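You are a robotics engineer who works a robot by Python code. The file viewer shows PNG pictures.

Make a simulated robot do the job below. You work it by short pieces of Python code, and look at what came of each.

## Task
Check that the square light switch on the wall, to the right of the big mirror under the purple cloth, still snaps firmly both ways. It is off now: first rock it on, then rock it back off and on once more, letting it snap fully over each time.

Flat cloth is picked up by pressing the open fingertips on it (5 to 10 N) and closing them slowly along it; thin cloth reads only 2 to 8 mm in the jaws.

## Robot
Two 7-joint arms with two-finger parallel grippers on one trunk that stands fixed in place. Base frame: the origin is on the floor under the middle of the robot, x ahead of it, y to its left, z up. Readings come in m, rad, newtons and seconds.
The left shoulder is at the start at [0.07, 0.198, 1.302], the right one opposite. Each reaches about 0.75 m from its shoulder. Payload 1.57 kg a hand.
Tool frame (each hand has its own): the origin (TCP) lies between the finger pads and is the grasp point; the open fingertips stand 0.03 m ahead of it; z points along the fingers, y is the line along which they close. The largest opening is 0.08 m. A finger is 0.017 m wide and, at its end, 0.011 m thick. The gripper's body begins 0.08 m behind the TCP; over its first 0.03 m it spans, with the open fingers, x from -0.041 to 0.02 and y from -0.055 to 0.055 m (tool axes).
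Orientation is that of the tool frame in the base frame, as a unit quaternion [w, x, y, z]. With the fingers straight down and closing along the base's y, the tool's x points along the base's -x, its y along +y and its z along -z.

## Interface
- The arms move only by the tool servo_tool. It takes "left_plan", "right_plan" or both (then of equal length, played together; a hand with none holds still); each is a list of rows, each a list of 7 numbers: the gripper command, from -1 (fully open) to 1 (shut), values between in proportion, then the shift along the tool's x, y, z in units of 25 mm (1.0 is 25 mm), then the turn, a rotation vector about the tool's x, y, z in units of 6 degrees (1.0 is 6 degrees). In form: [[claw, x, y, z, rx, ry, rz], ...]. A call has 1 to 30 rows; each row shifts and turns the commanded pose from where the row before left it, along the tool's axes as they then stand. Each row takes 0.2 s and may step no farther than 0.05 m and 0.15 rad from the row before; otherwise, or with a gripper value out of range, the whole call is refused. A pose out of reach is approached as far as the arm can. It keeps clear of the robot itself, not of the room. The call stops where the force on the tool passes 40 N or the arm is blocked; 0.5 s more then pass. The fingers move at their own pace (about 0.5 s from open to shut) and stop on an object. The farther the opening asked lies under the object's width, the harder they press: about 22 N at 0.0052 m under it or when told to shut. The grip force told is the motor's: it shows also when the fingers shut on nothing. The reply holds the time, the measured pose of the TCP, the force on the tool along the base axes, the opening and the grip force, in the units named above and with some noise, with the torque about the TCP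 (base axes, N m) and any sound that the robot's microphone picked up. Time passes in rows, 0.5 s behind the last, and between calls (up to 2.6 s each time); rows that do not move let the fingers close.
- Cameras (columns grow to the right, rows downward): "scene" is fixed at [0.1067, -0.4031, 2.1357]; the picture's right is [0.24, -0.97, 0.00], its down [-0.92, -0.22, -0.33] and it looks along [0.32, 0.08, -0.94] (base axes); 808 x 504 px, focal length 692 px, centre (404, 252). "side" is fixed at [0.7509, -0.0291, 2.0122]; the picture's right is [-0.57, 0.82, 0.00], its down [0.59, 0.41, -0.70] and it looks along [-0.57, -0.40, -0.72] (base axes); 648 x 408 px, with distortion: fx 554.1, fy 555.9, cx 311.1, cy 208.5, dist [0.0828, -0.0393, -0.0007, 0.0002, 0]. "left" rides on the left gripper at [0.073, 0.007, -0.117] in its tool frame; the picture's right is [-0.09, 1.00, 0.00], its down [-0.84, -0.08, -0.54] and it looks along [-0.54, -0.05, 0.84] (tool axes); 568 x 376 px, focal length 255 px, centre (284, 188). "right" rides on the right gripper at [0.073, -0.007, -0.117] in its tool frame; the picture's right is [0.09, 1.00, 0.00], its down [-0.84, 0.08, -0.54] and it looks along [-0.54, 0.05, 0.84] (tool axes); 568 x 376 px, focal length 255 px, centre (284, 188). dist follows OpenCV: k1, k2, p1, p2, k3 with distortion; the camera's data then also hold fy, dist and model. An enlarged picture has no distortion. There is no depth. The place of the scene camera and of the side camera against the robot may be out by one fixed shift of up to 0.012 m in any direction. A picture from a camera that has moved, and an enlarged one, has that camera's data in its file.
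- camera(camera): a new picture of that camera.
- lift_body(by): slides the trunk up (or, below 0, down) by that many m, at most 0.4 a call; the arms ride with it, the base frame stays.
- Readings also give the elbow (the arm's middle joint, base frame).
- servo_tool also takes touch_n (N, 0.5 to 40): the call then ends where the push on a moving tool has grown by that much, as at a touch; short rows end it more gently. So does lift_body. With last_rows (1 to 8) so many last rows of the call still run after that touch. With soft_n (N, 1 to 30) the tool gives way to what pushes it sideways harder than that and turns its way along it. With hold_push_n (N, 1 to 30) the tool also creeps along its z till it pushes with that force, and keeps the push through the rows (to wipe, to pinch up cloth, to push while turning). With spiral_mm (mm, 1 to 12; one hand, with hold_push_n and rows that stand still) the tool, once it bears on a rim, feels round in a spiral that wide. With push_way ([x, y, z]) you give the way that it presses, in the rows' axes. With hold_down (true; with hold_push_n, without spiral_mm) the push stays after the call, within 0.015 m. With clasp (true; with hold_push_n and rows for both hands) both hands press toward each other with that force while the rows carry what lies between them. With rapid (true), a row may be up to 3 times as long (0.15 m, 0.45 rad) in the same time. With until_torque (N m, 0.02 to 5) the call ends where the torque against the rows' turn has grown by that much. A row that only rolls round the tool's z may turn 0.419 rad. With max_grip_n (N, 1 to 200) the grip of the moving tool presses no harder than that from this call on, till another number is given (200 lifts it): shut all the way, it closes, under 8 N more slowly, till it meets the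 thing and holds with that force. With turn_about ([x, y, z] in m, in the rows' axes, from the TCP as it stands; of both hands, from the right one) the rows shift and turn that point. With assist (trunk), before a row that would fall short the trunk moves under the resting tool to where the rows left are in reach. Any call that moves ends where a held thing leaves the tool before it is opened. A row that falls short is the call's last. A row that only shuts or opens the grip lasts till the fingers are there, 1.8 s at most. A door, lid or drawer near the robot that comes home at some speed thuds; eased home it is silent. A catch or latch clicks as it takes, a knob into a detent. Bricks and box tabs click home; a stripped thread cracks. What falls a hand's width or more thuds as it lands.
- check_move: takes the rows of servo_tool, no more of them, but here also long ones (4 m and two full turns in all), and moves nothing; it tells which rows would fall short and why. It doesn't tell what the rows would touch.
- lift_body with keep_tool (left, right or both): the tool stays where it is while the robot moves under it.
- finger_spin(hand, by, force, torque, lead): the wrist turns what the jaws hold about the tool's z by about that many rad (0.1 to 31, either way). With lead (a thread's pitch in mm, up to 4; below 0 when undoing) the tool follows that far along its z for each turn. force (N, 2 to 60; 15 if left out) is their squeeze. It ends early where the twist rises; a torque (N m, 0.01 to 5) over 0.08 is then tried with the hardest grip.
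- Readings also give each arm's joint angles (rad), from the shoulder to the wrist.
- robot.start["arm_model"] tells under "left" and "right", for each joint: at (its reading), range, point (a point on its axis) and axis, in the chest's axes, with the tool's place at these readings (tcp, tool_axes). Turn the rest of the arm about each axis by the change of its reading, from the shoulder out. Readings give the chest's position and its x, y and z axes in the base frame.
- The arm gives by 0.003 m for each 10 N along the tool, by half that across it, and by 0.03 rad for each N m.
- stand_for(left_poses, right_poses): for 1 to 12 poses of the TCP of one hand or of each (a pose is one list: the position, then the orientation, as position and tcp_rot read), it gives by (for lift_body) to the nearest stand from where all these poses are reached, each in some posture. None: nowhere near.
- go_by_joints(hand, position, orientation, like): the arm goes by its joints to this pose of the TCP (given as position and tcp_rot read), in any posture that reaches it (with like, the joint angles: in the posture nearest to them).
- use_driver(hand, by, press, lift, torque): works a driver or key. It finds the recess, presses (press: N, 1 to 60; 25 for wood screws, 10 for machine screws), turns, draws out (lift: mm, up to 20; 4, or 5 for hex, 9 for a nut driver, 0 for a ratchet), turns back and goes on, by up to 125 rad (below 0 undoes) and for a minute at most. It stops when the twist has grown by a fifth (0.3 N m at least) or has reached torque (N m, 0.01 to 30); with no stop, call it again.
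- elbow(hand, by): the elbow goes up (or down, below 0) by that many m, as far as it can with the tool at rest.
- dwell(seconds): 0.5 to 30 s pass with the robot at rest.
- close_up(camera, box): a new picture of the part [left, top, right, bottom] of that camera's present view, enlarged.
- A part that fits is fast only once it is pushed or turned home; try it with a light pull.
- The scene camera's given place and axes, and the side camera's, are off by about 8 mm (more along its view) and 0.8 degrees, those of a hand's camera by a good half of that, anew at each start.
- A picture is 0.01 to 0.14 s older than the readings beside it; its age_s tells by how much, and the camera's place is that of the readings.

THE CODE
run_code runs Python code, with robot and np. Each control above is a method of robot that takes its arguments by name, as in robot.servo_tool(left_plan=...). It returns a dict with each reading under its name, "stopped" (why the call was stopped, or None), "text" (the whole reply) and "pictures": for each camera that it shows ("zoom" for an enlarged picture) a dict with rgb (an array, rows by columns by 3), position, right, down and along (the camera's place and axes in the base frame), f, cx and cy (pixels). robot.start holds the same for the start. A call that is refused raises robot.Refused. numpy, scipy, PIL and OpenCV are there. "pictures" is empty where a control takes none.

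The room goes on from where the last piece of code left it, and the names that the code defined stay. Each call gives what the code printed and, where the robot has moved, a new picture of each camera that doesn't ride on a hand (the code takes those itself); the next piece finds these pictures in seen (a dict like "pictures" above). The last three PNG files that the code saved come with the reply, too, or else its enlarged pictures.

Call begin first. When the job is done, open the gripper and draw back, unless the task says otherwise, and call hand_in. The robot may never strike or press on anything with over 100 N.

Request:
begin()

```text
The code runs in /workdir/runs/start0.
clock: 0.0
left_position: [0.3253, -0.063, 1.4466]
left_tcp_rot: [-0.001, -0.001, 1.0, 0.0]
left_ft_force: [0.1, 0.3, -0.2]
left_ft_torque: [-0.01, 0.0, 0.04]
left_width: 0.0801
left_grip_force: 0.1
left_joint angles: [2.606, -0.024, -1.518, 1.061, 2.539, -2.009, 1.349]
left_elbow: [0.1982, 0.1658, 1.5132]
right_position: [0.3246, -0.415, 1.4679]
right_tcp_rot: [-0.001, 0.0, 1.0, 0.0]
right_ft_force: [-0.1, -0.6, 0.4]
right_ft_torque: [0.0, 0.0, 0.01]
right_width: 0.0799
right_grip_force: 0.0
right_joint angles: [2.779, -0.058, 1.766, 1.079, 0.408, 2.009, 1.962]
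right_elbow: [0.1649, -0.2126, 1.533]
trunk travel left (down, up): [-0.875, 0.065]
chest position: [0.003, -0.001, 1.3013]
chest axes: [[1.0, 0.0004, -0.0018], [-0.0004, 1.0, 0.0012], [0.0018, -0.0012, 1.0]]
at 0 s; pictures: scene, side
```

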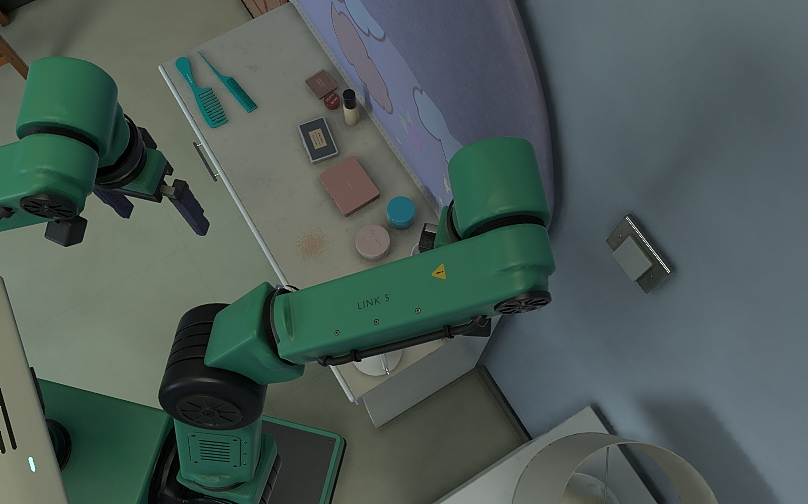

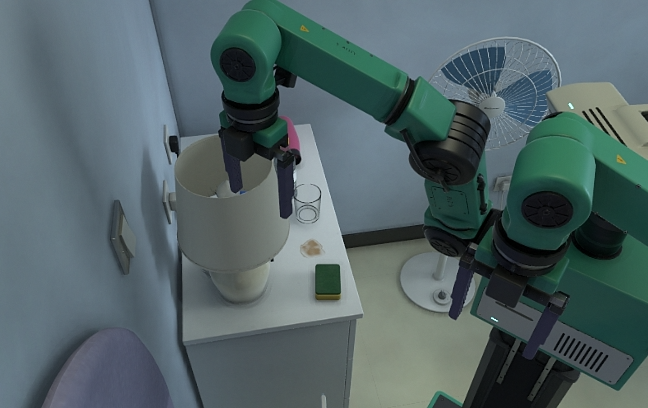

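```python
import numpy as np
from PIL import Image
print(robot.start.keys())
for k,v in robot.start['pictures'].items():
    print(k,{a:b for a,b in v.items() if a!='rgb'})
r=robot.close_up(camera='scene',box=[580,195,700,310]); Image.fromarray(r['pictures']['zoom']['rgb']).save('a.png')
zs=r['pictures']['zoom']; print({a:b for a,b in zs.items() if a!='rgb'}, zs['rgb'].shape)
r=robot.close_up(camera='side',box=[70,180,190,290]); Image.fromarray(r['pictures']['zoom']['rgb']).save('b.png')
zd=r['pictures']['zoom']; print({a:b for a,b in zd.items() if a!='rgb'}, zd['rgb'].shape)
r=robot.camera(camera='right'); Image.fromarray(r['pictures']['right']['rgb']).save('c.png')
print(robot.start['arm_model'])
```

```text
dict_keys(['stopped', 'text', 'clock', 'left_position', 'left_tcp_rot', 'left_ft_force', 'left_ft_torque', 'left_width', 'left_grip_force', 'left_joint angles', 'left_elbow', 'right_position', 'right_tcp_rot', 'right_ft_force', 'right_ft_torque', 'right_width', 'right_grip_force', 'right_joint angles', 'right_elbow', 'trunk travel left (down, up)', 'chest position', 'chest axes', 'pictures', 'arm_model'])
scene {'position': array([ 0.1067, -0.4031,  2.1357]), 'right': array([ 0.2369, -0.9715,  0.    ]), 'down': array([-0.9178, -0.2238, -0.3278]), 'along': array([ 0.3185,  0.0777, -0.9447]), 'f': 692.4, 'cx': 404.0, 'cy': 252.0, 'age_s': 0.116}
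right {'position': array([ 0.2512, -0.4219,  1.586 ]), 'right': array([-0.0941,  0.9956, -0.0019]), 'down': array([0.8362, 0.08  , 0.5426]), 'along': array([ 0.5403,  0.0494, -0.84  ]), 'f': 255.2, 'cx': 284.0, 'cy': 188.0, 'age_s': 0.109}
left {'position': array([ 0.2516, -0.0562,  1.5655]), 'right': array([0.0899, 0.9959, 0.0014]), 'down': array([ 0.8377, -0.0764,  0.5408]), 'along': array([ 0.5387, -0.0473, -0.8412]), 'f': 255.2, 'cx': 284.0, 'cy': 188.0, 'age_s': 0.112}
side {'position': array([ 0.7509, -0.0291,  2.0122]), 'right': array([-0.575 ,  0.8181,  0.    ]), 'down': array([ 0.5869,  0.4125, -0.6967]), 'along': array([-0.57  , -0.4006, -0.7174]), 'f': 554.1, 'cx': 311.1, 'cy': 208.5, 'fy': 555.9, 'dist': array([ 0.0828, -0.0393, -0.0007,  0.0002,  0.    ]), 'model': 'radial', 'age_s': 0.115}
{'position': array([ 0.1067, -0.4031,  2.1357]), 'right': array([ 0.2369, -0.9715,  0.    ]), 'down': array([-0.9178, -0.2238, -0.3278]), 'along': array([ 0.3185,  0.0777, -0.9447]), 'f': 3034.4, 'cx': -630.3, 'cy': 249.8, 'age_s': 0.116} (504, 808, 3)
{'position': array([ 0.7509, -0.0291,  2.0122]), 'right': array([-0.575 ,  0.8181,  0.    ]), 'down': array([ 0.5869,  0.4125, -0.6967]), 'along': array([-0.57  , -0.4006, -0.7174]), 'f': 2084.8, 'cx': 998.0, 'cy': 106.2, 'age_s': 0.115} (411, 648, 3)
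{'left': {'at': [2.6049, -0.02374, -1.51861, 1.06081, 2.54015, -2.00922, 1.34862], 'range': [[-1.15192, 2.96706], [-0.40143, 2.56563], [-2.56563, 2.56563], [0.03491, 2.51327], [-2.86234, 2.86234], [-2.00713, 2.00713], [-3.00197, 3.00197]], 'point': [[0.0676, 0.1351, 0.0003], [0.0676, 0.1999, 0.0002], [0.1058, 0.1982, 0.0647], [0.1933, 0.1665, 0.2153], [0.2246, 0.0989, 0.275], [0.3192, -0.0595, 0.3578], [0.3193, -0.0595, 0.3028]], 'axis': [[0.0, -1.0, 0.0012], [-0.8604, 0.0006, 0.5097], [-0.5095, 0.0227, -0.8602], [0.8586, -0.0528, -0.51], [-0.199, 0.8824, -0.4264], [-0.9753, -0.2211, -0.0022], [-0.0026, 0.0016, 1.0]], 'slides': [False, False, False, False, False, False, False], 'tcp': [0.3198, -0.0598, 0.1478], 'tool_axes': [[-1.0, -0.0006, -0.0026], [-0.0006, 1.0, -0.0016], [0.0026, -0.0016, -1.0]]}, 'right': {'at': [2.77926, -0.05777, 1.76662, 1.07774, 0.40893, 2.00957, 1.9621], 'range': [[-1.15192, 2.96706], [-0.40143, 2.56563], [-2.56563, 2.56563], [0.03491, 2.51327], [-2.86234, 2.86234], [-2.00713, 2.00713], [-3.00197, 3.00197]], 'point': [[0.0676, -0.132, 0.0006], [0.0676, -0.1968, 0.0007], [0.094, -0.1924, 0.0707], [0.1612, -0.2093, 0.2336], [0.1986, -0.2712, 0.2959], [0.3185, -0.4111, 0.3793], [0.3187, -0.4113, 0.3243]], 'axis': [[0.0, -1.0, 0.0012], [0.9357, -0.0004, -0.3528], [0.3522, 0.0589, 0.9341], [0.9139, 0.1938, -0.3568], [0.3447, -0.8348, 0.4294], [0.9239, 0.3827, 0.0025], [0.0042, -0.0038, -1.0]], 'slides': [False, False, False, False, False, False, False], 'tcp': [0.3194, -0.4119, 0.1693], 'tool_axes': [[-1.0, -0.0015, -0.0042], [-0.0015, 1.0, -0.0038], [0.0042, -0.0038, -1.0]]}}
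at 0 s; pictures: a.png, b.png, c.png
```

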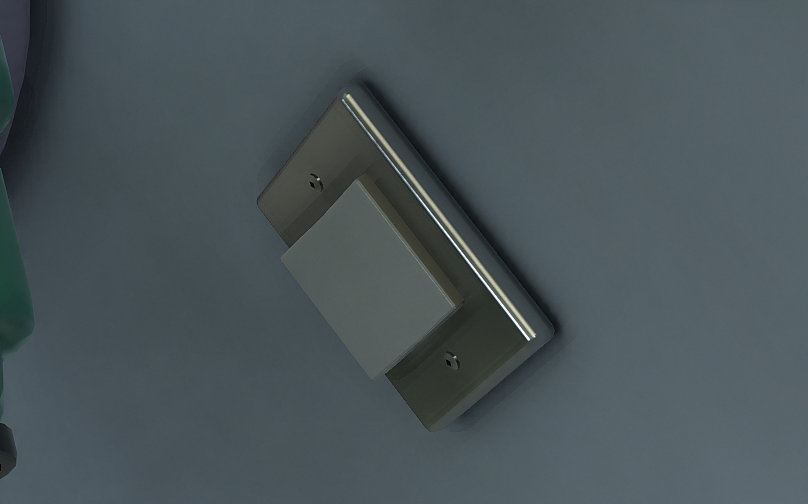

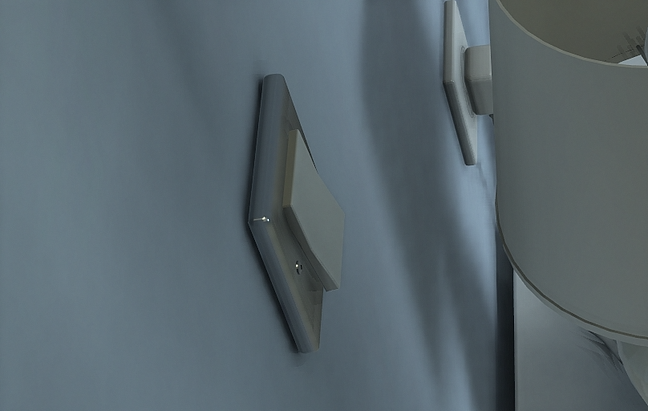

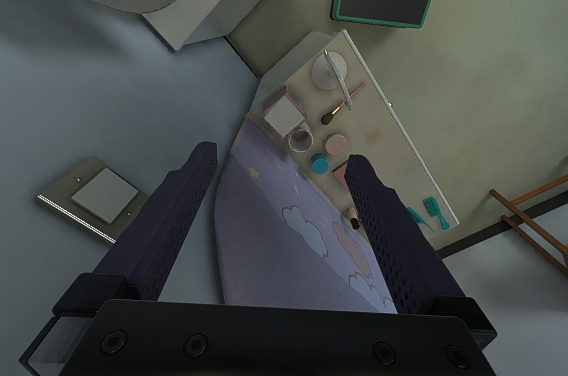

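```python
def ray(c,u,v):
    d=np.array(c['along'])+np.array(c['right'])*(u-c['cx'])/c['f']+np.array(c['down'])*(v-c['cy'])/c.get('fy',c['f'])
    return np.array(c['position']),d/np.linalg.norm(d)
def tri(rs):
    A=np.zeros((3,3));b=np.zeros(3)
    for p,d in rs:
        M=np.eye(3)-np.outer(d,d);A+=M;b+=M@p
    x=np.linalg.solve(A,b)
    return x,[float(np.linalg.norm((np.eye(3)-np.outer(d,d))@(x-p))) for p,d in rs]
def proj(c,x):
    d=np.array(x)-c['position'];z=d@c['along']
    return np.array([c['cx']+c['f']*(d@c['right'])/z,c['cy']+c.get('fy',c['f'])*(d@c['down'])/z])
np.set_printoptions(precision=4,suppress=True)
r=robot.close_up(camera='right',box=[20,140,170,260]); zr=r['pictures']['zoom']; Image.fromarray(zr['rgb']).save('a.png')
rc=robot.start['pictures']['right']
for n,s,d,h in [('TL',(358,179),(288,205),(110,223)),('TR',(456,308),(299,130),(70,197)),('BL',(281,259),(339,288),(139,191)),('BR',(372,378),(344,210),(105,168))]:
    print(n,tri([ray(zs,*s),ray(zd,*d)]),tri([ray(zs,*s),ray(zd,*d),ray(rc,*h)]))
for n,s,d in [('pTL',(345,92),(266,219)),('pTR',(535,338),(281,76)),('pBL',(258,202),(317,350))]:
    print(n,tri([ray(zs,*s),ray(zd,*d)]))
Image.fromarray(robot.camera(camera='left')['pictures']['left']['rgb']).save('b.png')
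```

```text
TL (array([ 0.4513, -0.5968,  1.3642]), [0.001711594899289373, 0.0017115948992894722]) (array([ 0.4521, -0.5954,  1.3685]), [0.0036327818975134684, 0.0015520223986181618, 0.0028925162325438443])
TR (array([ 0.42  , -0.6263,  1.3648]), [0.0008637275648903202, 0.0008637275648902273]) (array([ 0.4204, -0.6256,  1.3686]), [0.0025744735954700356, 0.0018366538119306275, 0.0030709129700587667])
BL (array([ 0.4457, -0.5917,  1.3085]), [0.0009303211785688449, 0.0009303211785687377]) (array([ 0.4467, -0.5904,  1.3121]), [0.0028743386283055722, 0.0008392867110649995, 0.00249089338942375])
BR (array([ 0.415 , -0.621 ,  1.3118]), [0.0009024059629418262, 0.0009024059629417753]) (array([ 0.4155, -0.6207,  1.3148]), [0.0023193344770372445, 0.0012540768269026369, 0.002563641514608969])
pTL (array([ 0.4684, -0.5859,  1.3789]), [0.0011720874875493195, 0.0011720874875494256])
pTR (array([ 0.4104, -0.6429,  1.3801]), [0.0008501016671472025, 0.0008501016671471045])
pBL (array([ 0.4682, -0.5861,  1.2928]), [0.0008782465576668365, 0.0008782465576671125])
at 0 s; pictures: a.png, b.png
```

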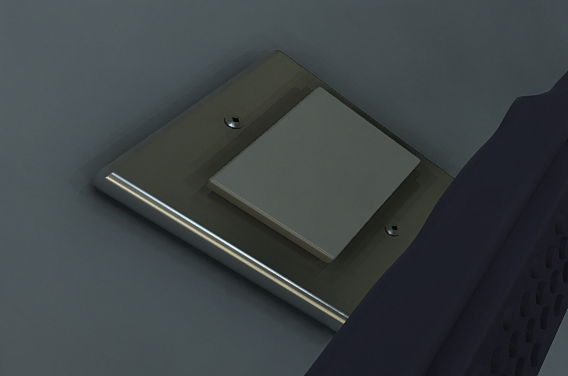

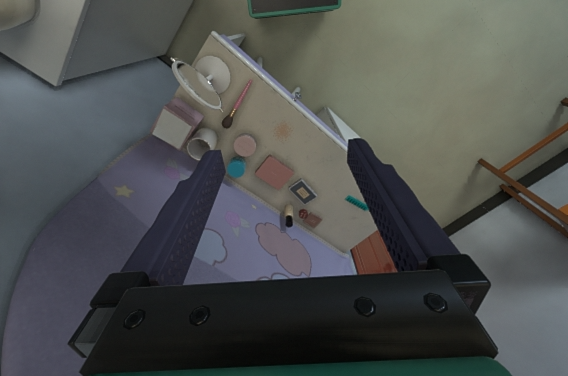

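```python
from scipy.spatial.transform import Rotation as Rot
import cv2
def q2R(q): return Rot.from_quat([q[1],q[2],q[3],q[0]]).as_matrix()
def R2q(R):
    q=Rot.from_matrix(R).as_quat(); return [float(q[3]),float(q[0]),float(q[1]),float(q[2])]
sc=robot.start['pictures']['scene']; sd=robot.start['pictures']['side']
def sray(u,v):
    K=np.array([[sd['f'],0,sd['cx']],[0,sd['fy'],sd['cy']],[0,0,1]])
    x=cv2.undistortPoints(np.array([[[u,v]]],float),K,sd['dist'])[0,0]
    d=sd['along']+sd['right']*x[0]+sd['down']*x[1]
    return sd['position'],d/np.linalg.norm(d)
print('lamp',tri([ray(sc,612,495),sray(232,166)]))
for uv in [(553,180),(550,120),(535,60)]:
    for s in [(110,329),(140,335),(80,345)]:
        print(uv,s,tri([ray(sc,*uv),sray(*s)]))
n=np.array([0.70,-0.714,0]);n/=np.linalg.norm(n); up=np.array([0,0,1.]); t=np.cross(up,n)
C=np.array([0.4335,-0.608,1.340])
def toolR(pitch,camup=False):
    a=np.radians(pitch); z=n*np.cos(a)-up*np.sin(a); x=-(up*np.cos(a)+n*np.sin(a))
    if camup: x=-x
    return np.column_stack([x,np.cross(z,x),z])
def rows_to(p0,R0,p1,R1,claw,step=0.02,ang=0.1,N=None):
    rv=Rot.from_matrix(R0.T@R1).as_rotvec()
    if N is None: N=int(max(1,np.ceil(np.linalg.norm(p1-p0)/step),np.ceil(np.linalg.norm(rv)/ang)))
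    rows=[];R=R0.copy()
    for i in range(N):
        d=R.T@((p1-p0)/N)
        rows.append([claw,*[float(a) for a in d/0.025],*[float(a) for a in rv/N/np.radians(6)]])
        R=R@Rot.from_rotvec(rv/N).as_matrix()
    return rows
st=robot.start
p0=np.array(st['right_position']);R0=q2R(st['right_tcp_rot'])
for pitch in (0,15,30):
  for cu in (False,True):
    R1=toolR(pitch,cu);p1=C-n*0.13
    rows=rows_to(p0,R0,p1,R1,-1,ang=0.14)+rows_to(p1,R1,C-n*0.02,R1,-1,step=0.04)
    print(pitch,cu,len(rows),robot.check_move(right_plan=rows)['text'])
```

```text
lamp (array([ 0.1606, -0.6391,  1.2757]), [0.001700921074881873, 0.0017009210748817256])
(553, 180) (110, 329) (array([ 0.547 , -0.5148,  1.2952]), [0.015106469585438586, 0.015106469585438455])
(553, 180) (140, 335) (array([ 0.5359, -0.4986,  1.2864]), [0.006451917950037354, 0.006451917950037104])
(553, 180) (80, 345) (array([ 0.5738, -0.5303,  1.2704]), [0.03229417044306212, 0.032294170443061945])
(550, 120) (110, 329) (array([ 0.5756, -0.4756,  1.3738]), [0.0005204255139716928, 0.0005204255139720437])
(550, 120) (140, 335) (array([ 0.5652, -0.46  ,  1.3688]), [0.01982139831441507, 0.0198213983144151])
(550, 120) (80, 345) (array([ 0.6011, -0.4892,  1.3516]), [0.01430332679904987, 0.014303326799049883])
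(535, 60) (110, 329) (array([ 0.5987, -0.4323,  1.4471]), [0.0080091262772281, 0.008009126277228364])
(535, 60) (140, 335) (array([ 0.5892, -0.4181,  1.4435]), [0.02515855421768894, 0.02515855421768915])
(535, 60) (80, 345) (array([ 0.6223, -0.4433,  1.4288]), [0.004886349166414601, 0.0048863491664147265])
0 False 16 right hand would fall short: row 5, 6, 7, 8, 9, 10, 11, 12, 13 (row 5: the arm would meet the robot's body; short by 0.013 m and 0.14 rad; another posture of the arm reaches the last pose; with assist the robot looks for a place from which the rows are in reach)
0 True 22 right hand would fall short: row 7, 8, 9, 10, 11, 12, 13, 14, 15, 16, 17, 18, 19 (row 7: the arm would meet the robot's body; short by 0.004 m and 0.07 rad; another posture of the arm reaches the last pose; with assist the robot looks for a place from which the rows are in reach)
15 False 14 right hand would fall short: row 5, 6, 7, 8, 9, 10, 11 (row 5: the arm would meet the robot's body; short by 0.015 m and 0.14 rad; another posture of the arm reaches the last pose; with assist the robot looks for a place from which the rows are in reach)
15 True 21 right hand would fall short: row 7, 8, 9, 10, 11, 12, 13, 14, 15, 16, 17, 18 (row 7: the arm would meet the robot's body; short by 0.005 m and 0.07 rad; another posture of the arm reaches the last pose; with assist the robot looks for a place from which the rows are in reach)
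30 False 13 right hand would fall short: row 6, 7, 8, 9, 10 (row 6: the arm would meet the robot's body; short by 0.014 m and 0.105 rad; another posture of the arm reaches the last pose; with assist the robot looks for a place from which the rows are in reach)
30 True 21 right hand would fall short: row 9, 10, 11, 12, 13, 14, 15, 16, 17, 18 (row 9: the arm would meet the robot's body; short by 0.006 m and 0.087 rad; another posture of the arm reaches the last pose; with assist the robot looks for a place from which the rows are in reach)
at 0 s; pictures: scene, side
```

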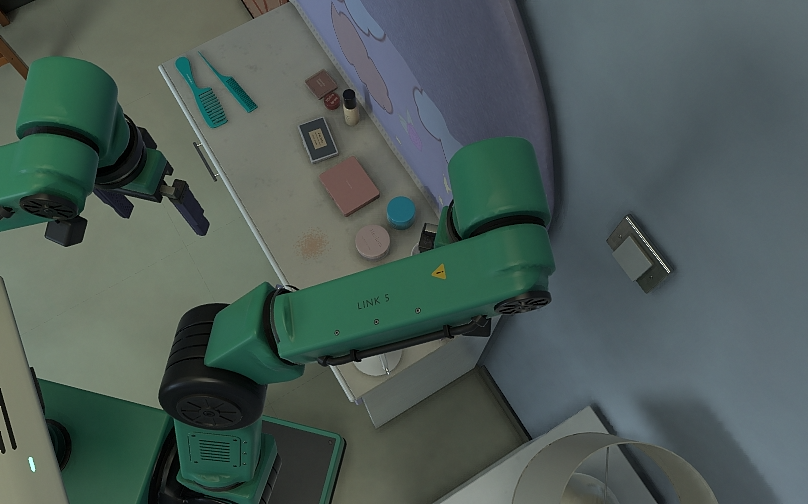

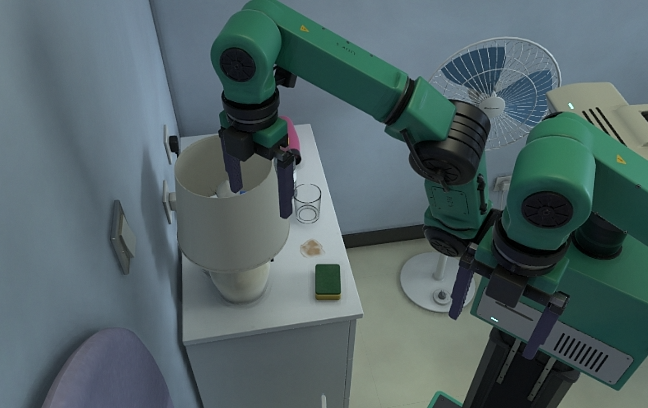

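```python
for pitch in (20,30,35,40,45):
  for so,dz in ((0.10,0.04),(0.08,0.04),(0.10,0.10)):
    R1=toolR(pitch,False);p1=C-n*so+up*dz
    rows=rows_to(p0,R0,p1,R1,-1,ang=0.14)+rows_to(p1,R1,C-n*0.05,R1,-1,step=0.04)+rows_to(C-n*0.05,R1,C-n*0.02,R1,-1,step=0.04)
    print(pitch,so,dz,len(rows),robot.check_move(right_plan=rows)['text'][:220])
```

```text
20 0.1 0.04 14 right hand would fall short: row 6, 7, 8, 9, 10, 11 (row 6: the arm would meet the robot's body; short by 0.005 m and 0.052 rad; another posture of the arm reaches the last pose; with assist the robot looks for a place f
20 0.08 0.04 14 right hand would fall short: row 8, 9, 10, 11 (row 8: the arm would meet the robot's body; short by 0.006 m and 0.052 rad; another posture of the arm reaches the last pose; with assist the robot looks for a place from wh
20 0.1 0.1 15 right hand would fall short: row 7, 8, 9, 10, 11, 12, 13, 14 (row 7: the arm would meet the robot's body; short by 0.004 m and 0.052 rad; another posture of the arm reaches the last pose; with assist the robot looks for 
30 0.1 0.04 13 right hand would fall short: row 8, 9, 10 (row 8: the arm would meet the robot's body; short by 0.013 m and 0.105 rad; another posture of the arm reaches the last pose; with assist the robot looks for a place from which 
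30 0.08 0.04 13 every row is in reach
30 0.1 0.1 14 right hand would fall short: row 9, 10 (row 9: the arm would meet the robot's body; short by 0.012 m and 0.122 rad; another posture of the arm reaches the last pose; with assist the robot looks for a place from which the
35 0.1 0.04 12 every row is in reach
35 0.08 0.04 12 every row is in reach
35 0.1 0.1 13 every row is in reach
40 0.1 0.04 12 every row is in reach
40 0.08 0.04 12 every row is in reach
40 0.1 0.1 13 every row is in reach
45 0.1 0.04 11 every row is in reach
45 0.08 0.04 12 every row is in reach
45 0.1 0.1 12 every row is in reach
at 0 s; pictures: scene, side
```

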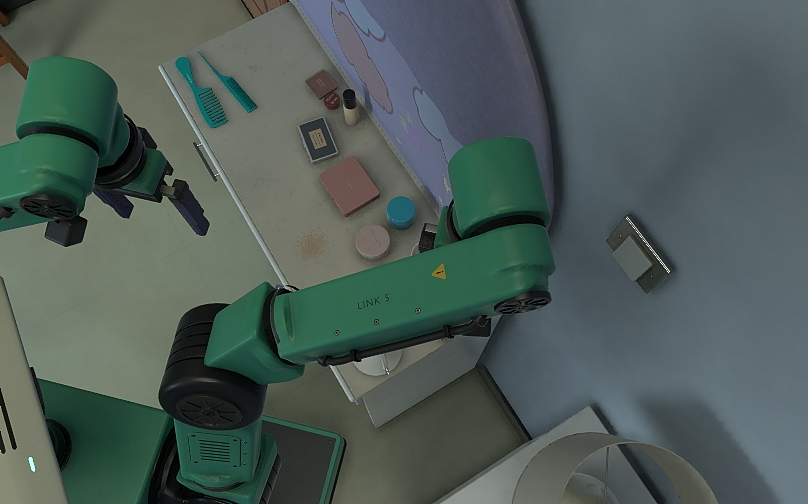

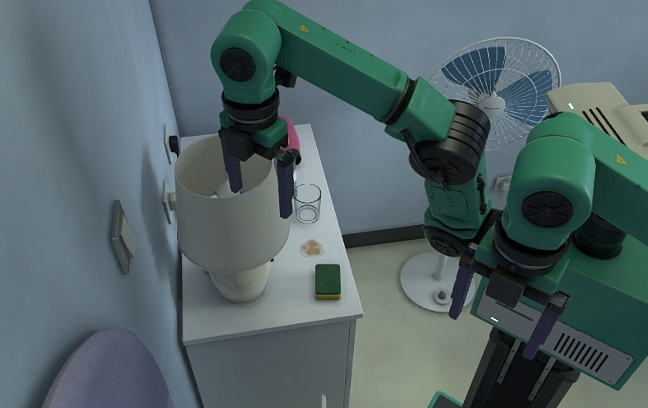

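```python
last=dict(robot.start)
cmd={'p':p0.copy(),'R':R0.copy()}
def pose(): return np.array(last['right_position']),q2R(last['right_tcp_rot'])
def show(r):
    print('stopped',r['stopped'],'| p',r['right_position'],'F',r['right_ft_force'],'T',r['right_ft_torque'],'w',r['right_width'],'elbow',r['right_elbow'])
def go(p1,R1,claw,step=0.012,ang=0.07,N=None,still=0,**kw):
    global last
    p,R=pose()
    rows=rows_to(p,R,np.array(p1),R1,claw,step,ang,N)+[[claw,0,0,0,0,0,0]]*still
    r=robot.servo_tool(right_plan=rows,**kw); last=r; return r
def hand(name=None):
    c=robot.camera(camera='right')['pictures']['right']
    if name: Image.fromarray(c['rgb']).resize((1136,752),Image.LANCZOS).save(name)
    return c
R35=toolR(35)
r=go(C-n*0.10+up*0.04,R35,-1,still=2); print(r['text'])
h1=hand('a.png'); print({a:b for a,b in h1.items() if a!='rgb'}); print(proj(h1,C))
```

```text
clock: 4.9
left_position: [0.3255, -0.0632, 1.4464]
left_tcp_rot: [-0.001, -0.001, 1.0, 0.001]
left_ft_force: [-0.3, -0.1, 0.5]
left_mean force: [0.05, -0.01, -0.2]
left_ft_torque: [-0.01, -0.01, 0.04]
left_width: 0.0801
left_grip_force: 0.0
left_joint angles: [2.602, -0.026, -1.518, 1.058, 2.539, -2.011, 1.347]
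left_elbow: [0.1975, 0.1634, 1.5171]
right_position: [0.3637, -0.5357, 1.3817]
right_tcp_rot: [0.425, 0.344, 0.818, -0.179]
right_ft_force: [-0.1, -0.1, -0.1]
right_mean force: [-0.08, -0.02, -0.05]
right_ft_torque: [-0.01, 0.0, 0.0]
right_width: 0.0799
right_grip_force: 0.0
right_joint angles: [2.896, -0.367, 1.922, 2.218, 1.368, 0.555, 1.881]
right_elbow: [0.1384, -0.1323, 1.5335]
right joints allow a turn about the tool's z of: [0.0, -4.887]
trunk travel left (down, up): [-0.875, 0.065]
chest position: [0.0027, -0.0008, 1.3017]
chest axes: [[1.0, 0.0, -0.0016], [0.0, 1.0, 0.001], [0.0016, -0.001, 1.0]]
{'position': array([ 0.26  , -0.4435,  1.3886]), 'right': array([ 0.6743,  0.7348, -0.0735]), 'down': array([0.0789, 0.0272, 0.9965]), 'along': array([ 0.7342, -0.6778, -0.0397]), 'f': 255.2, 'cx': 284.0, 'cy': 188.0, 'age_s': 0.126}
[283.6699 146.4417]
at 5 s; pictures: scene, side, a.png
```

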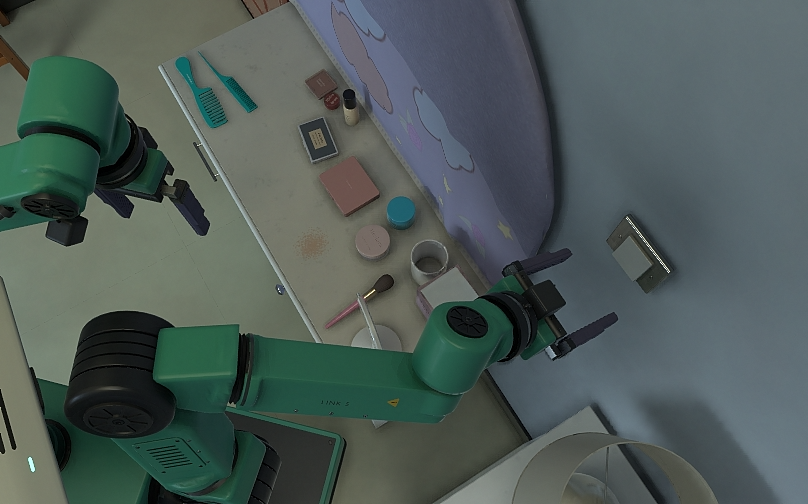

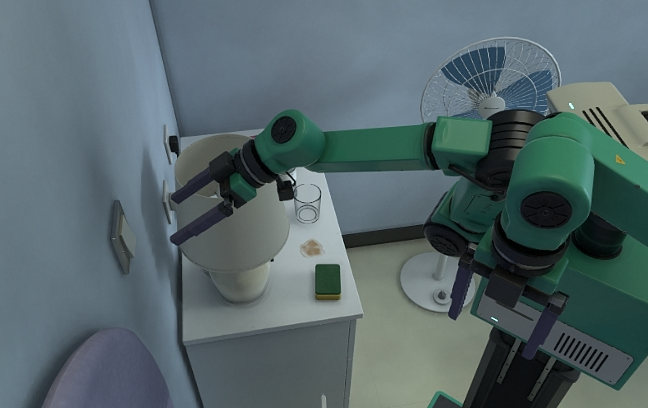

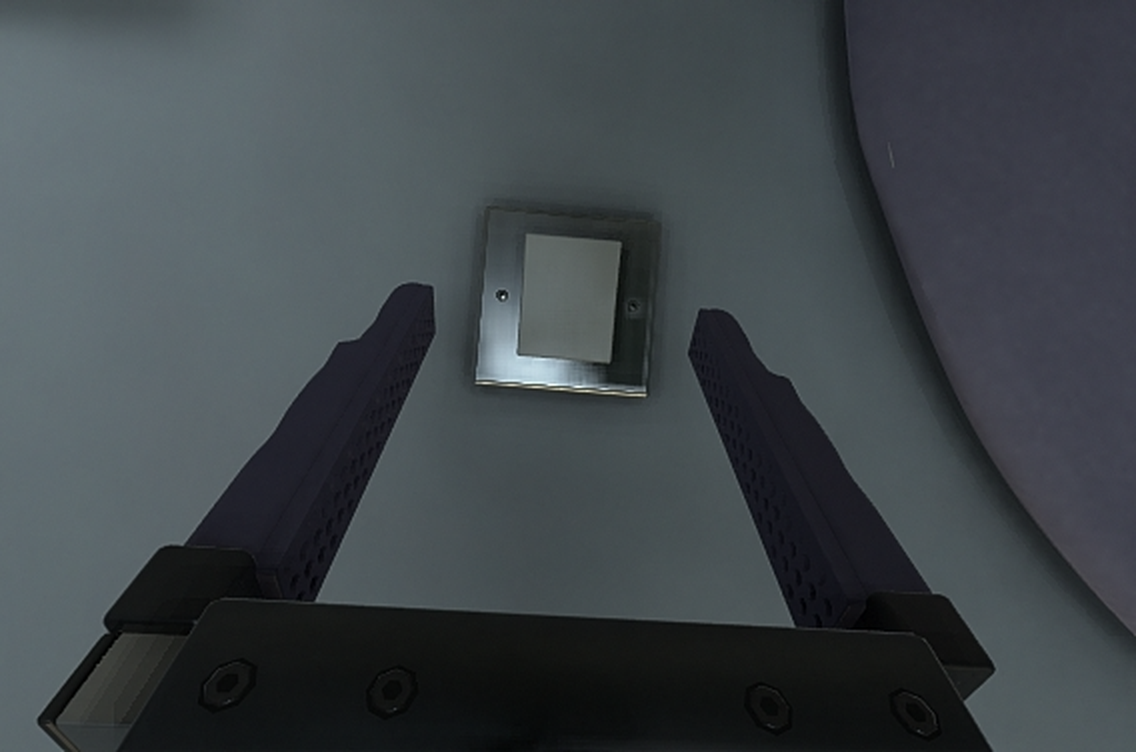

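```python
def zoom(cam,box,name):
    z=robot.close_up(camera=cam,box=box)['pictures']['zoom']
    Image.fromarray(z['rgb']).resize((z['rgb'].shape[1]*2,z['rgb'].shape[0]*2),Image.LANCZOS).save(name); return z
z1=zoom('right',[200,95,368,206],'a.png')
r=go(C-n*0.065+up*0.0,R35,-1,still=2); show(r)
pc=proj(hand(),C); print(pc)
box2=[int(pc[0]-100),int(pc[1]-66),int(pc[0]+100),int(pc[1]+66)]
z2=zoom('right',box2,'b.png')
r=robot.servo_tool(right_plan=[[1,0,0,0,0,0,0]]*4); last=r; show(r)
z3=zoom('right',box2,'c.png')
p,R=pose()
for dx in (-0.0085,0,0.0085): print(dx,proj(z3,p+R@np.array([dx,0,0.03]))*2)
```

```text
stopped None | p [0.3873, -0.5619, 1.3406] F [-0.3, -1.2, 0.1] T [-0.02, 0.01, -0.02] w 0.0799 elbow [0.1748, -0.1626, 1.527]
[283.0018 188.7715]
stopped None | p [0.3876, -0.5618, 1.3403] F [-0.5, 0.0, 0.1] T [0.02, -0.02, 0.05] w 0.0 elbow [0.1746, -0.1612, 1.5284]
-0.0085 [576.672  281.8485]
0 [583.7366 216.3768]
0.0085 [591.2066 147.1486]
at 8 s; pictures: scene, side, a.png, b.png, c.png
```

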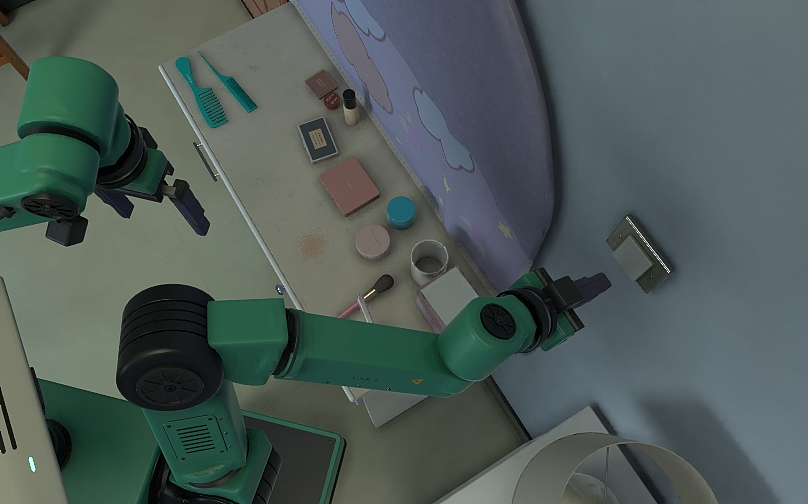

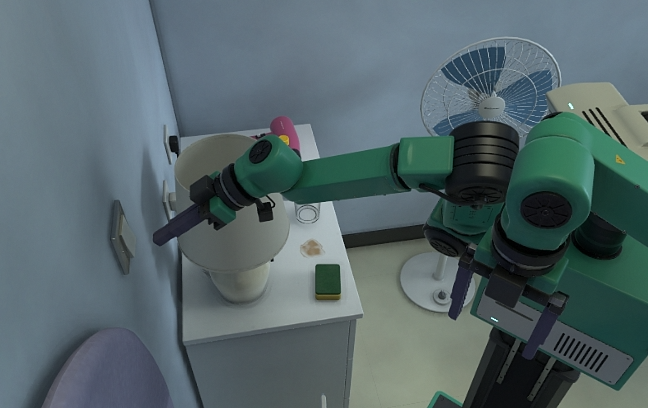

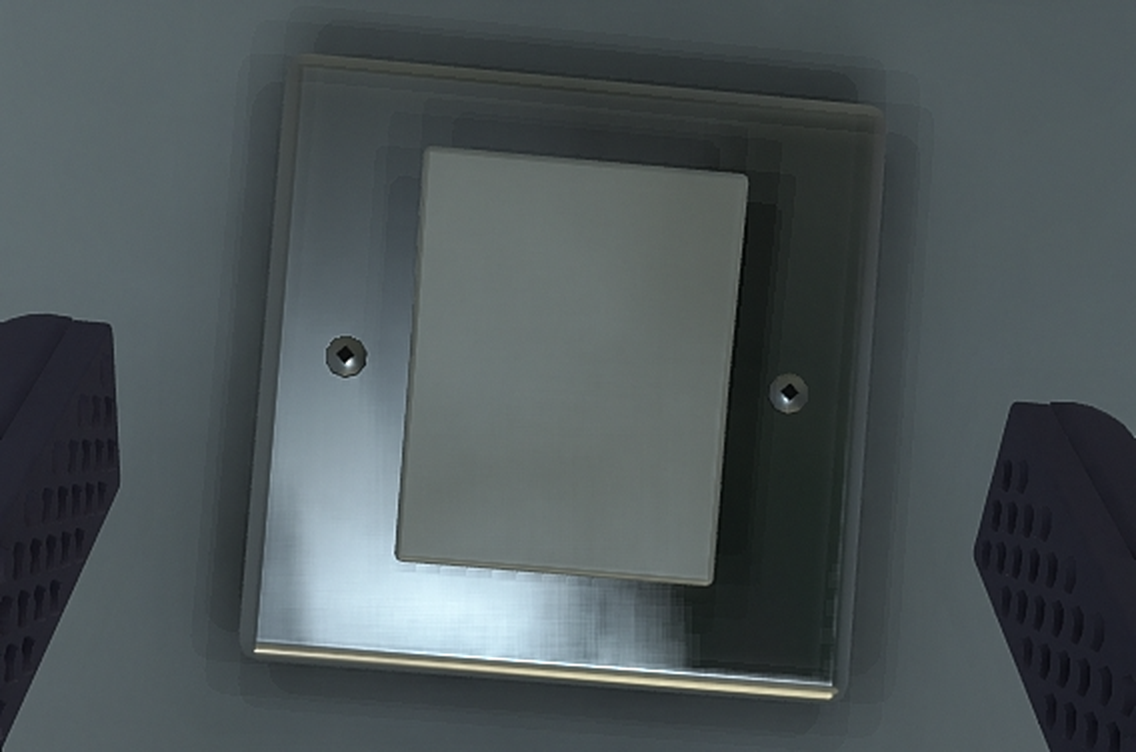

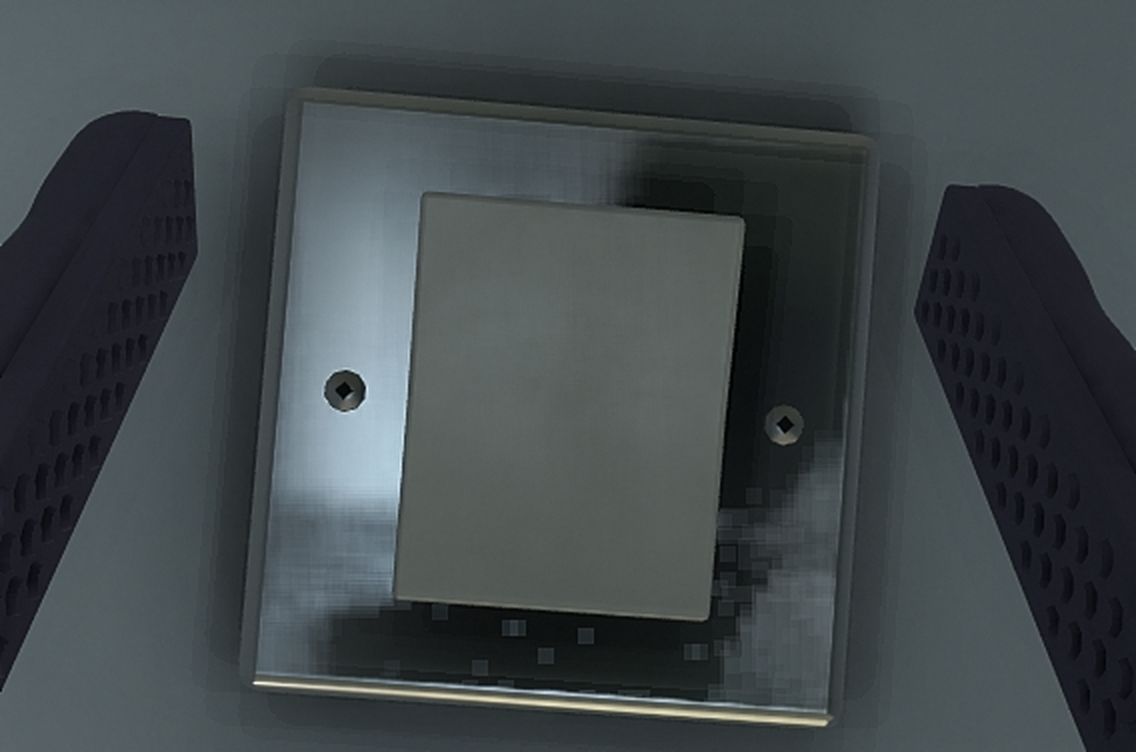

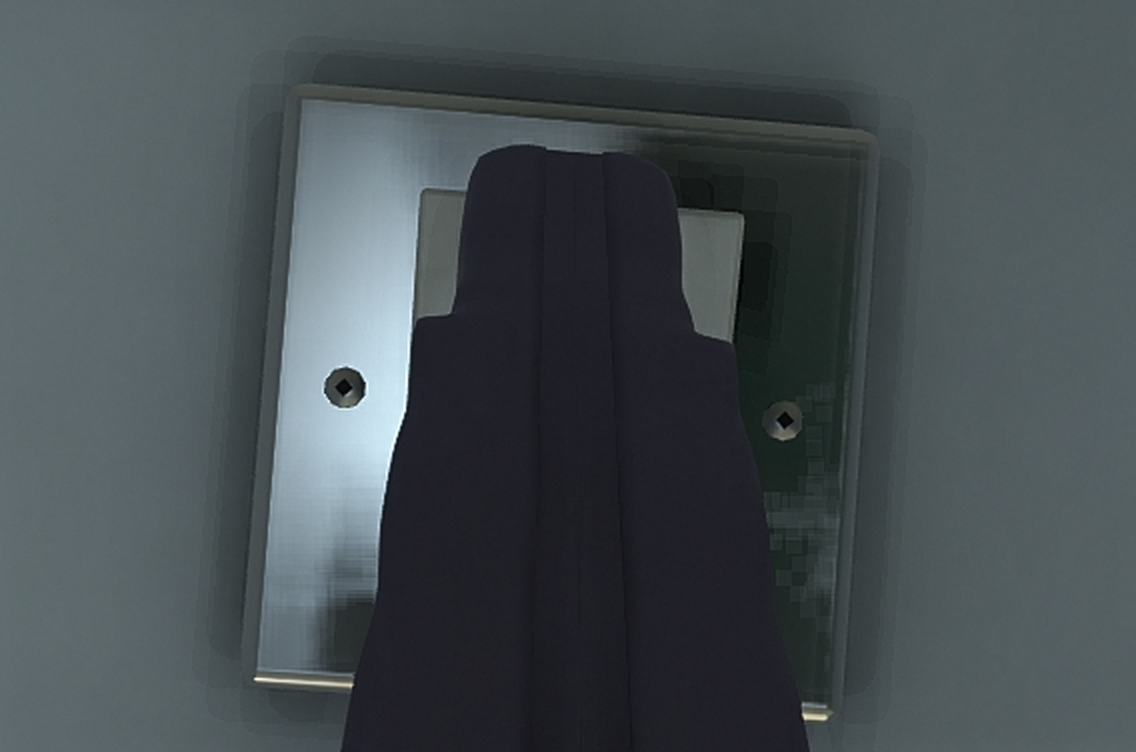

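```python
pts={'BR':((426,147),(422,193),(321,87)),'BL':((748,175),(745,217),(421,159)),'TR':((396,557),(394,597),(210,180)),'TL':((713,582),(709,619),(331,256)),
'sR':((346,355),(345,390),(233,121)),'sL':((789,392),(785,425),(393,229))}
P={}
for k,(a,b,c) in pts.items():
    x,e=tri([ray(z1,a[0]/2,a[1]/2),ray(z2,b[0]/2,b[1]/2),ray(zr,*c)]);P[k]=x
    x2,e2=tri([ray(z1,a[0]/2,a[1]/2),ray(z2,b[0]/2,b[1]/2)])
    print(k,x,np.round(e,4),'rel n,t,z',np.array([(x-C)@n,(x-C)@t,(x-C)@up]),np.array([(x2-C)@n,(x2-C)@t,(x2-C)@up]))
```

```text
BR [ 0.4163 -0.6214  1.315 ] [0.0008 0.001  0.0007] rel n,t,z [-0.0025 -0.0216 -0.025 ] [-0.0123 -0.0213 -0.0228]
BL [ 0.4475 -0.5895  1.3149] [0.0007 0.0004 0.0004] rel n,t,z [-0.0034  0.0229 -0.0251] [-0.0089  0.0223 -0.0238]
TR [ 0.4206 -0.6256  1.3716] [0.001  0.001  0.0007] rel n,t,z [ 0.0035 -0.0215  0.0316] [-0.0062 -0.0212  0.0313]
TL [ 0.4512 -0.5939  1.3717] [0.0011 0.0007 0.0009] rel n,t,z [0.0023 0.0225 0.0317] [-0.0053  0.0219  0.0314]
sR [ 0.4165 -0.6354  1.3429] [0.001  0.0009 0.0004] rel n,t,z [ 0.0077 -0.0313  0.0029] [-0.0025 -0.0305  0.0039]
sL [ 0.4611 -0.5898  1.3431] [0.0009 0.0007 0.0004] rel n,t,z [0.0063 0.0325 0.0031] [-0.0021  0.0311  0.0039]
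at 8 s; pictures: none, as the robot has not moved
```

```python
ZC=1.3433
tipoff=R35@np.array([-0.0085,0,0.03])
def tcp_for(dn,dz): return C+n*dn+t*0.0005+up*(ZC-C[2]+dz)-tipoff
def rel(r):
    tip=np.array(r['right_position'])+q2R(r['right_tcp_rot'])@np.array([-0.0085,0,0.03])
    F=np.array(r.get('right_mean force',r['right_ft_force']))
    snd=[l for l in r['text'].split('\n') if not l.startswith(('left','right','chest','trunk'))]
    print('tip n,t,z mm',np.round(1000*np.array([(tip-C)@n,(tip-C)@t,tip[2]-ZC]),1),'F n,t,z',np.round([F@n,F@t,F[2]],2),'stopped',r['stopped'],snd)
r=go(tcp_for(-0.022,-0.019),R35,1,step=0.004,still=2); rel(r)
r=go(tcp_for(-0.001,-0.019),R35,1,step=0.001,touch_n=1.5); rel(r)
print(r['text'])
zoom('side',[90,190,190,285],'a.png');zoom('scene',[580,195,700,310],'b.png');
```

```text
tip n,t,z mm [-21.5   0.8 -20.3] F n,t,z [ 0.4  -0.07  0.33] stopped None ['clock: 9.3']
tip n,t,z mm [ -6.    0.5 -20.3] F n,t,z [-0.71 -0.01  0.3 ] stopped stopped in row 19 (right hand): the force on the tool changed by as much as was asked; the commanded pose now lies on the row's line, as far along as the tool got ['clock: 13.6', "stopped in row 19 (right hand): the force on the tool changed by as much as was asked; the commanded pose now lies on the row's line, as far along as the tool got"]
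clock: 13.6
left_position: [0.3257, -0.0634, 1.4464]
left_tcp_rot: [-0.001, -0.001, 1.0, 0.001]
left_ft_force: [-0.3, 0.1, -0.3]
left_ft_torque: [0.0, 0.0, 0.0]
left_width: 0.0801
left_grip_force: 0.0
left_joint angles: [2.604, -0.026, -1.518, 1.056, 2.539, -2.012, 1.347]
left_elbow: [0.1963, 0.1635, 1.5135]
right_position: [0.4091, -0.5824, 1.3334]
right_tcp_rot: [0.424, 0.343, 0.819, -0.178]
right_ft_force: [-0.5, 0.5, 0.3]
right_ft_torque: [-0.01, -0.01, -0.03]
right_width: 0.0
right_grip_force: 17.2
right_joint angles: [2.7, -0.154, 2.011, 2.059, 1.698, 0.485, 1.676]
right_elbow: [0.1882, -0.1854, 1.5225]
right joints allow a turn about the tool's z of: [1.396, -4.887]
trunk travel left (down, up): [-0.875, 0.065]
chest position: [0.0031, -0.001, 1.3011]
chest axes: [[1.0, 0.0, -0.0019], [0.0, 1.0, 0.0012], [0.0019, -0.0012, 1.0]]
stopped in row 19 (right hand): the force on the tool changed by as much as was asked; the commanded pose now lies on the row's line, as far along as the tool got
at 14 s; pictures: scene, side, a.png, b.png
```

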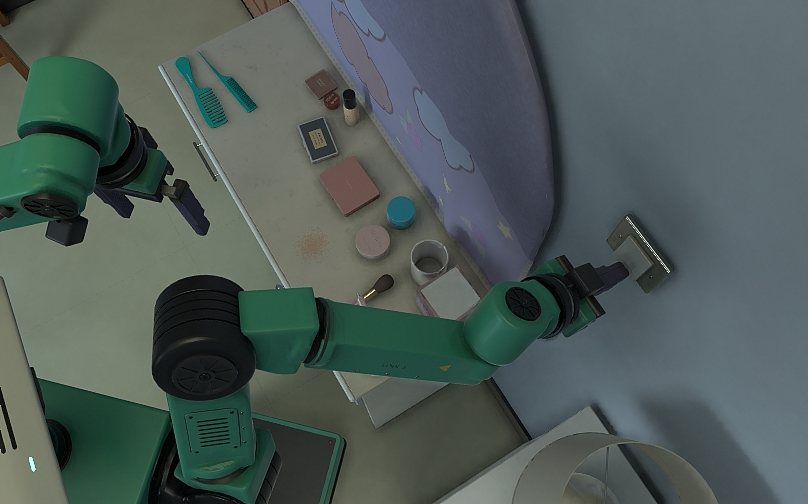

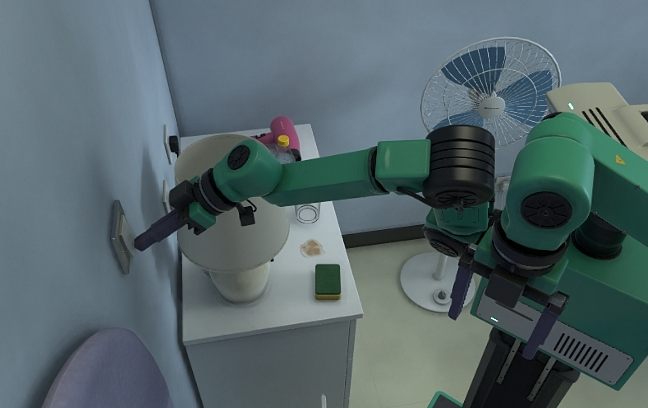

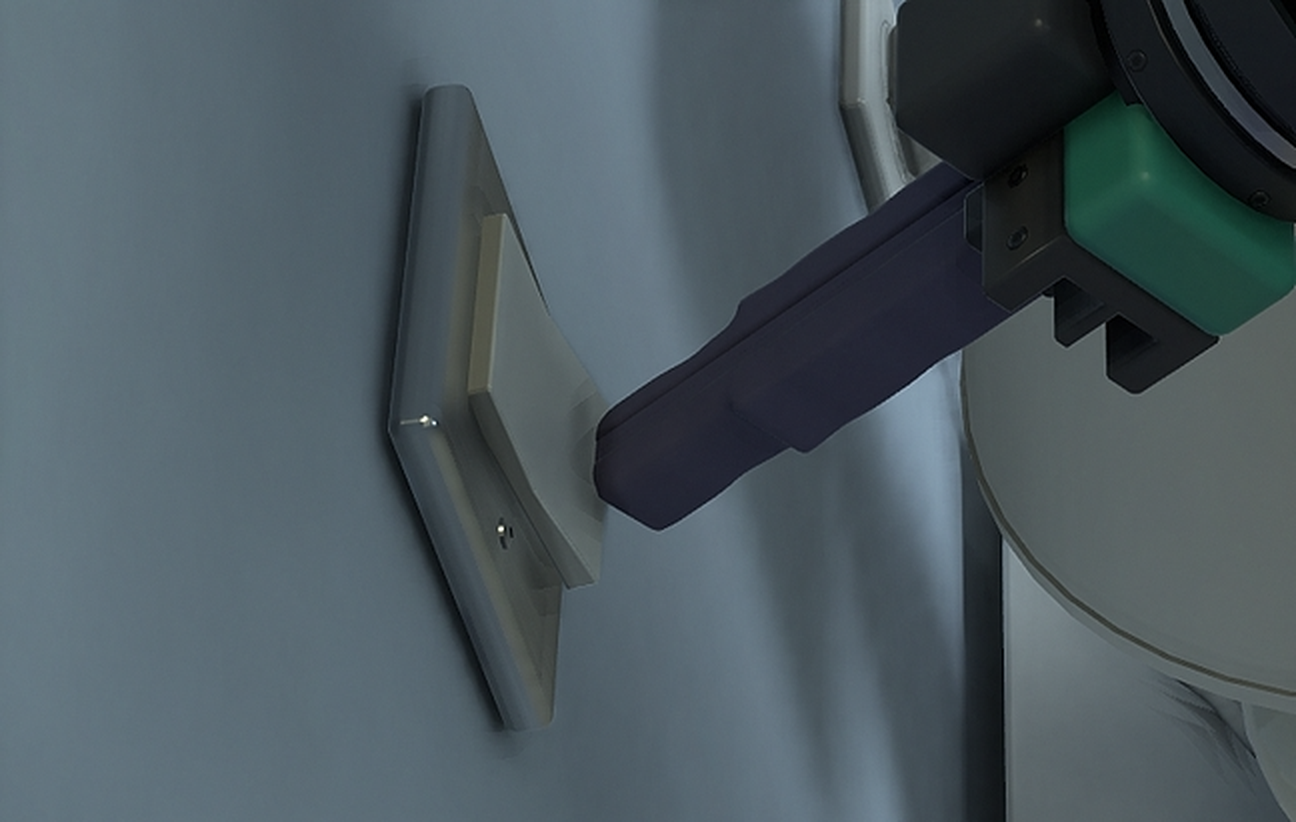

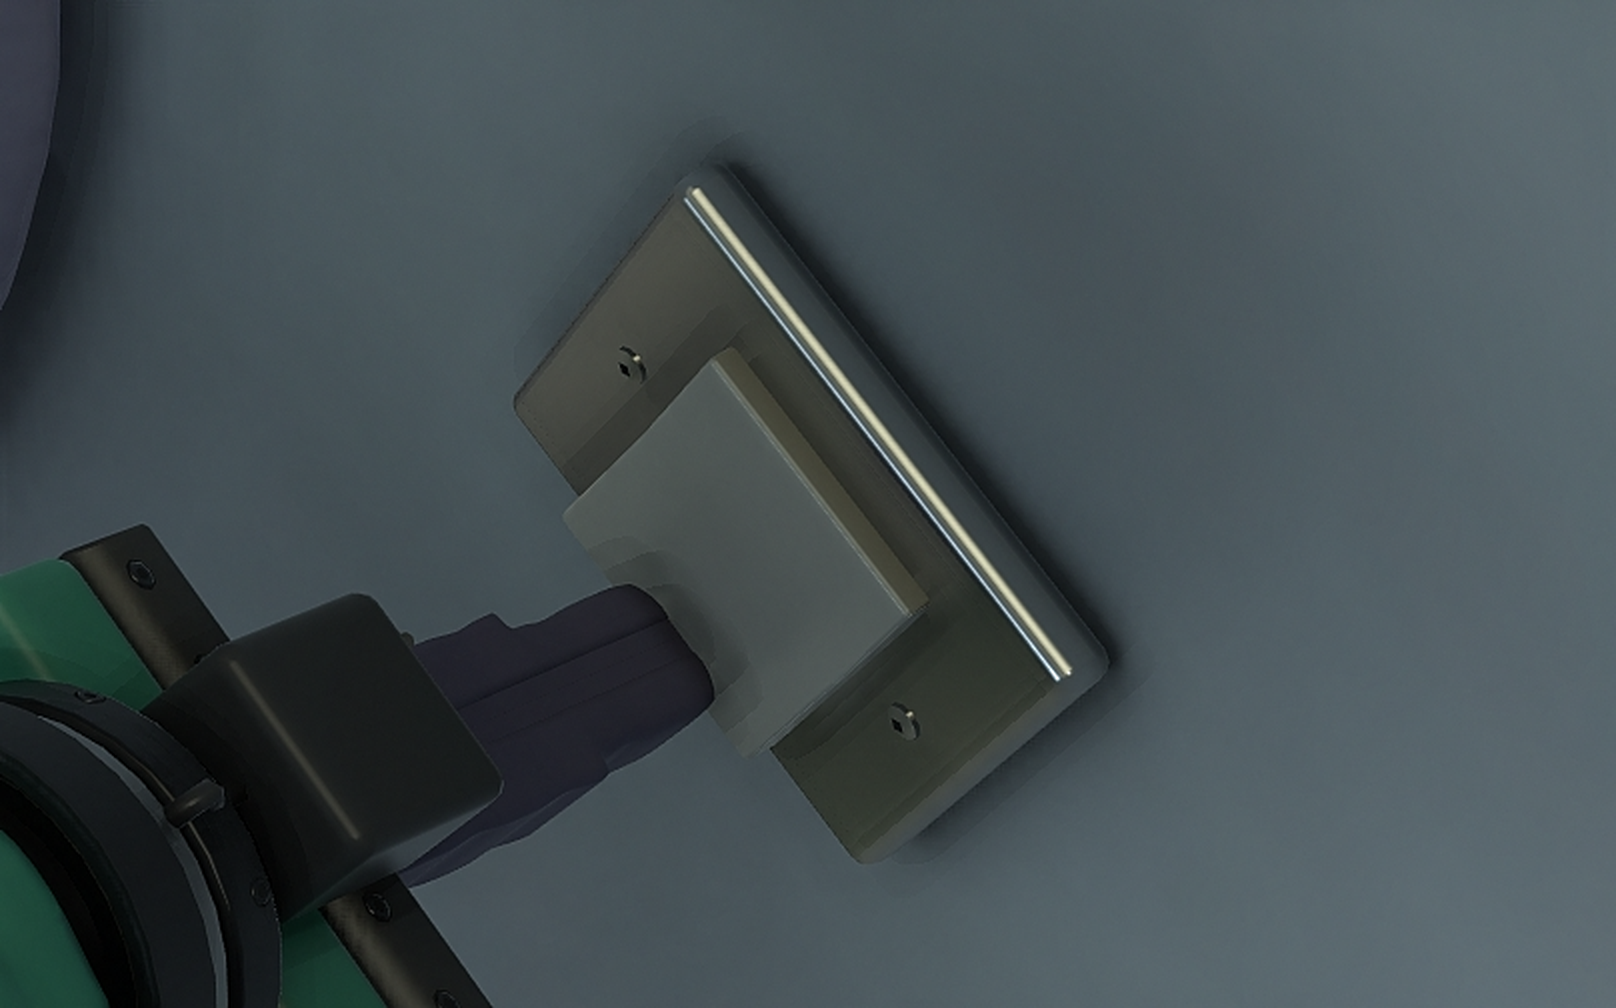

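```python
def push(dist,step=0.0005,**kw):
    global last
    p,R=pose(); N=int(round(abs(dist)/step)); d=R.T@(n*dist/N)/0.025
    r=robot.servo_tool(right_plan=[[1,*map(float,d),0,0,0]]*N,**kw); last=r; return r
r=push(0.008,touch_n=7); rel(r)
zoom('side',[90,190,190,285],'a.png')
r=push(-0.02,step=0.004); rel(r)
zoom('side',[90,190,190,285],'b.png');zoom('scene',[580,195,700,310],'c.png');
```

```text
tip n,t,z mm [ -1.2   0.6 -19.4] F n,t,z [-5.59 -0.13 -2.3 ] stopped None ['clock: 17.2', 'heard: click']
tip n,t,z mm [-18.3   0.8 -17.7] F n,t,z [-0.85  0.13  0.  ] stopped None ['clock: 18.7']
at 19 s; pictures: scene, side, a.png, b.png, c.png
```

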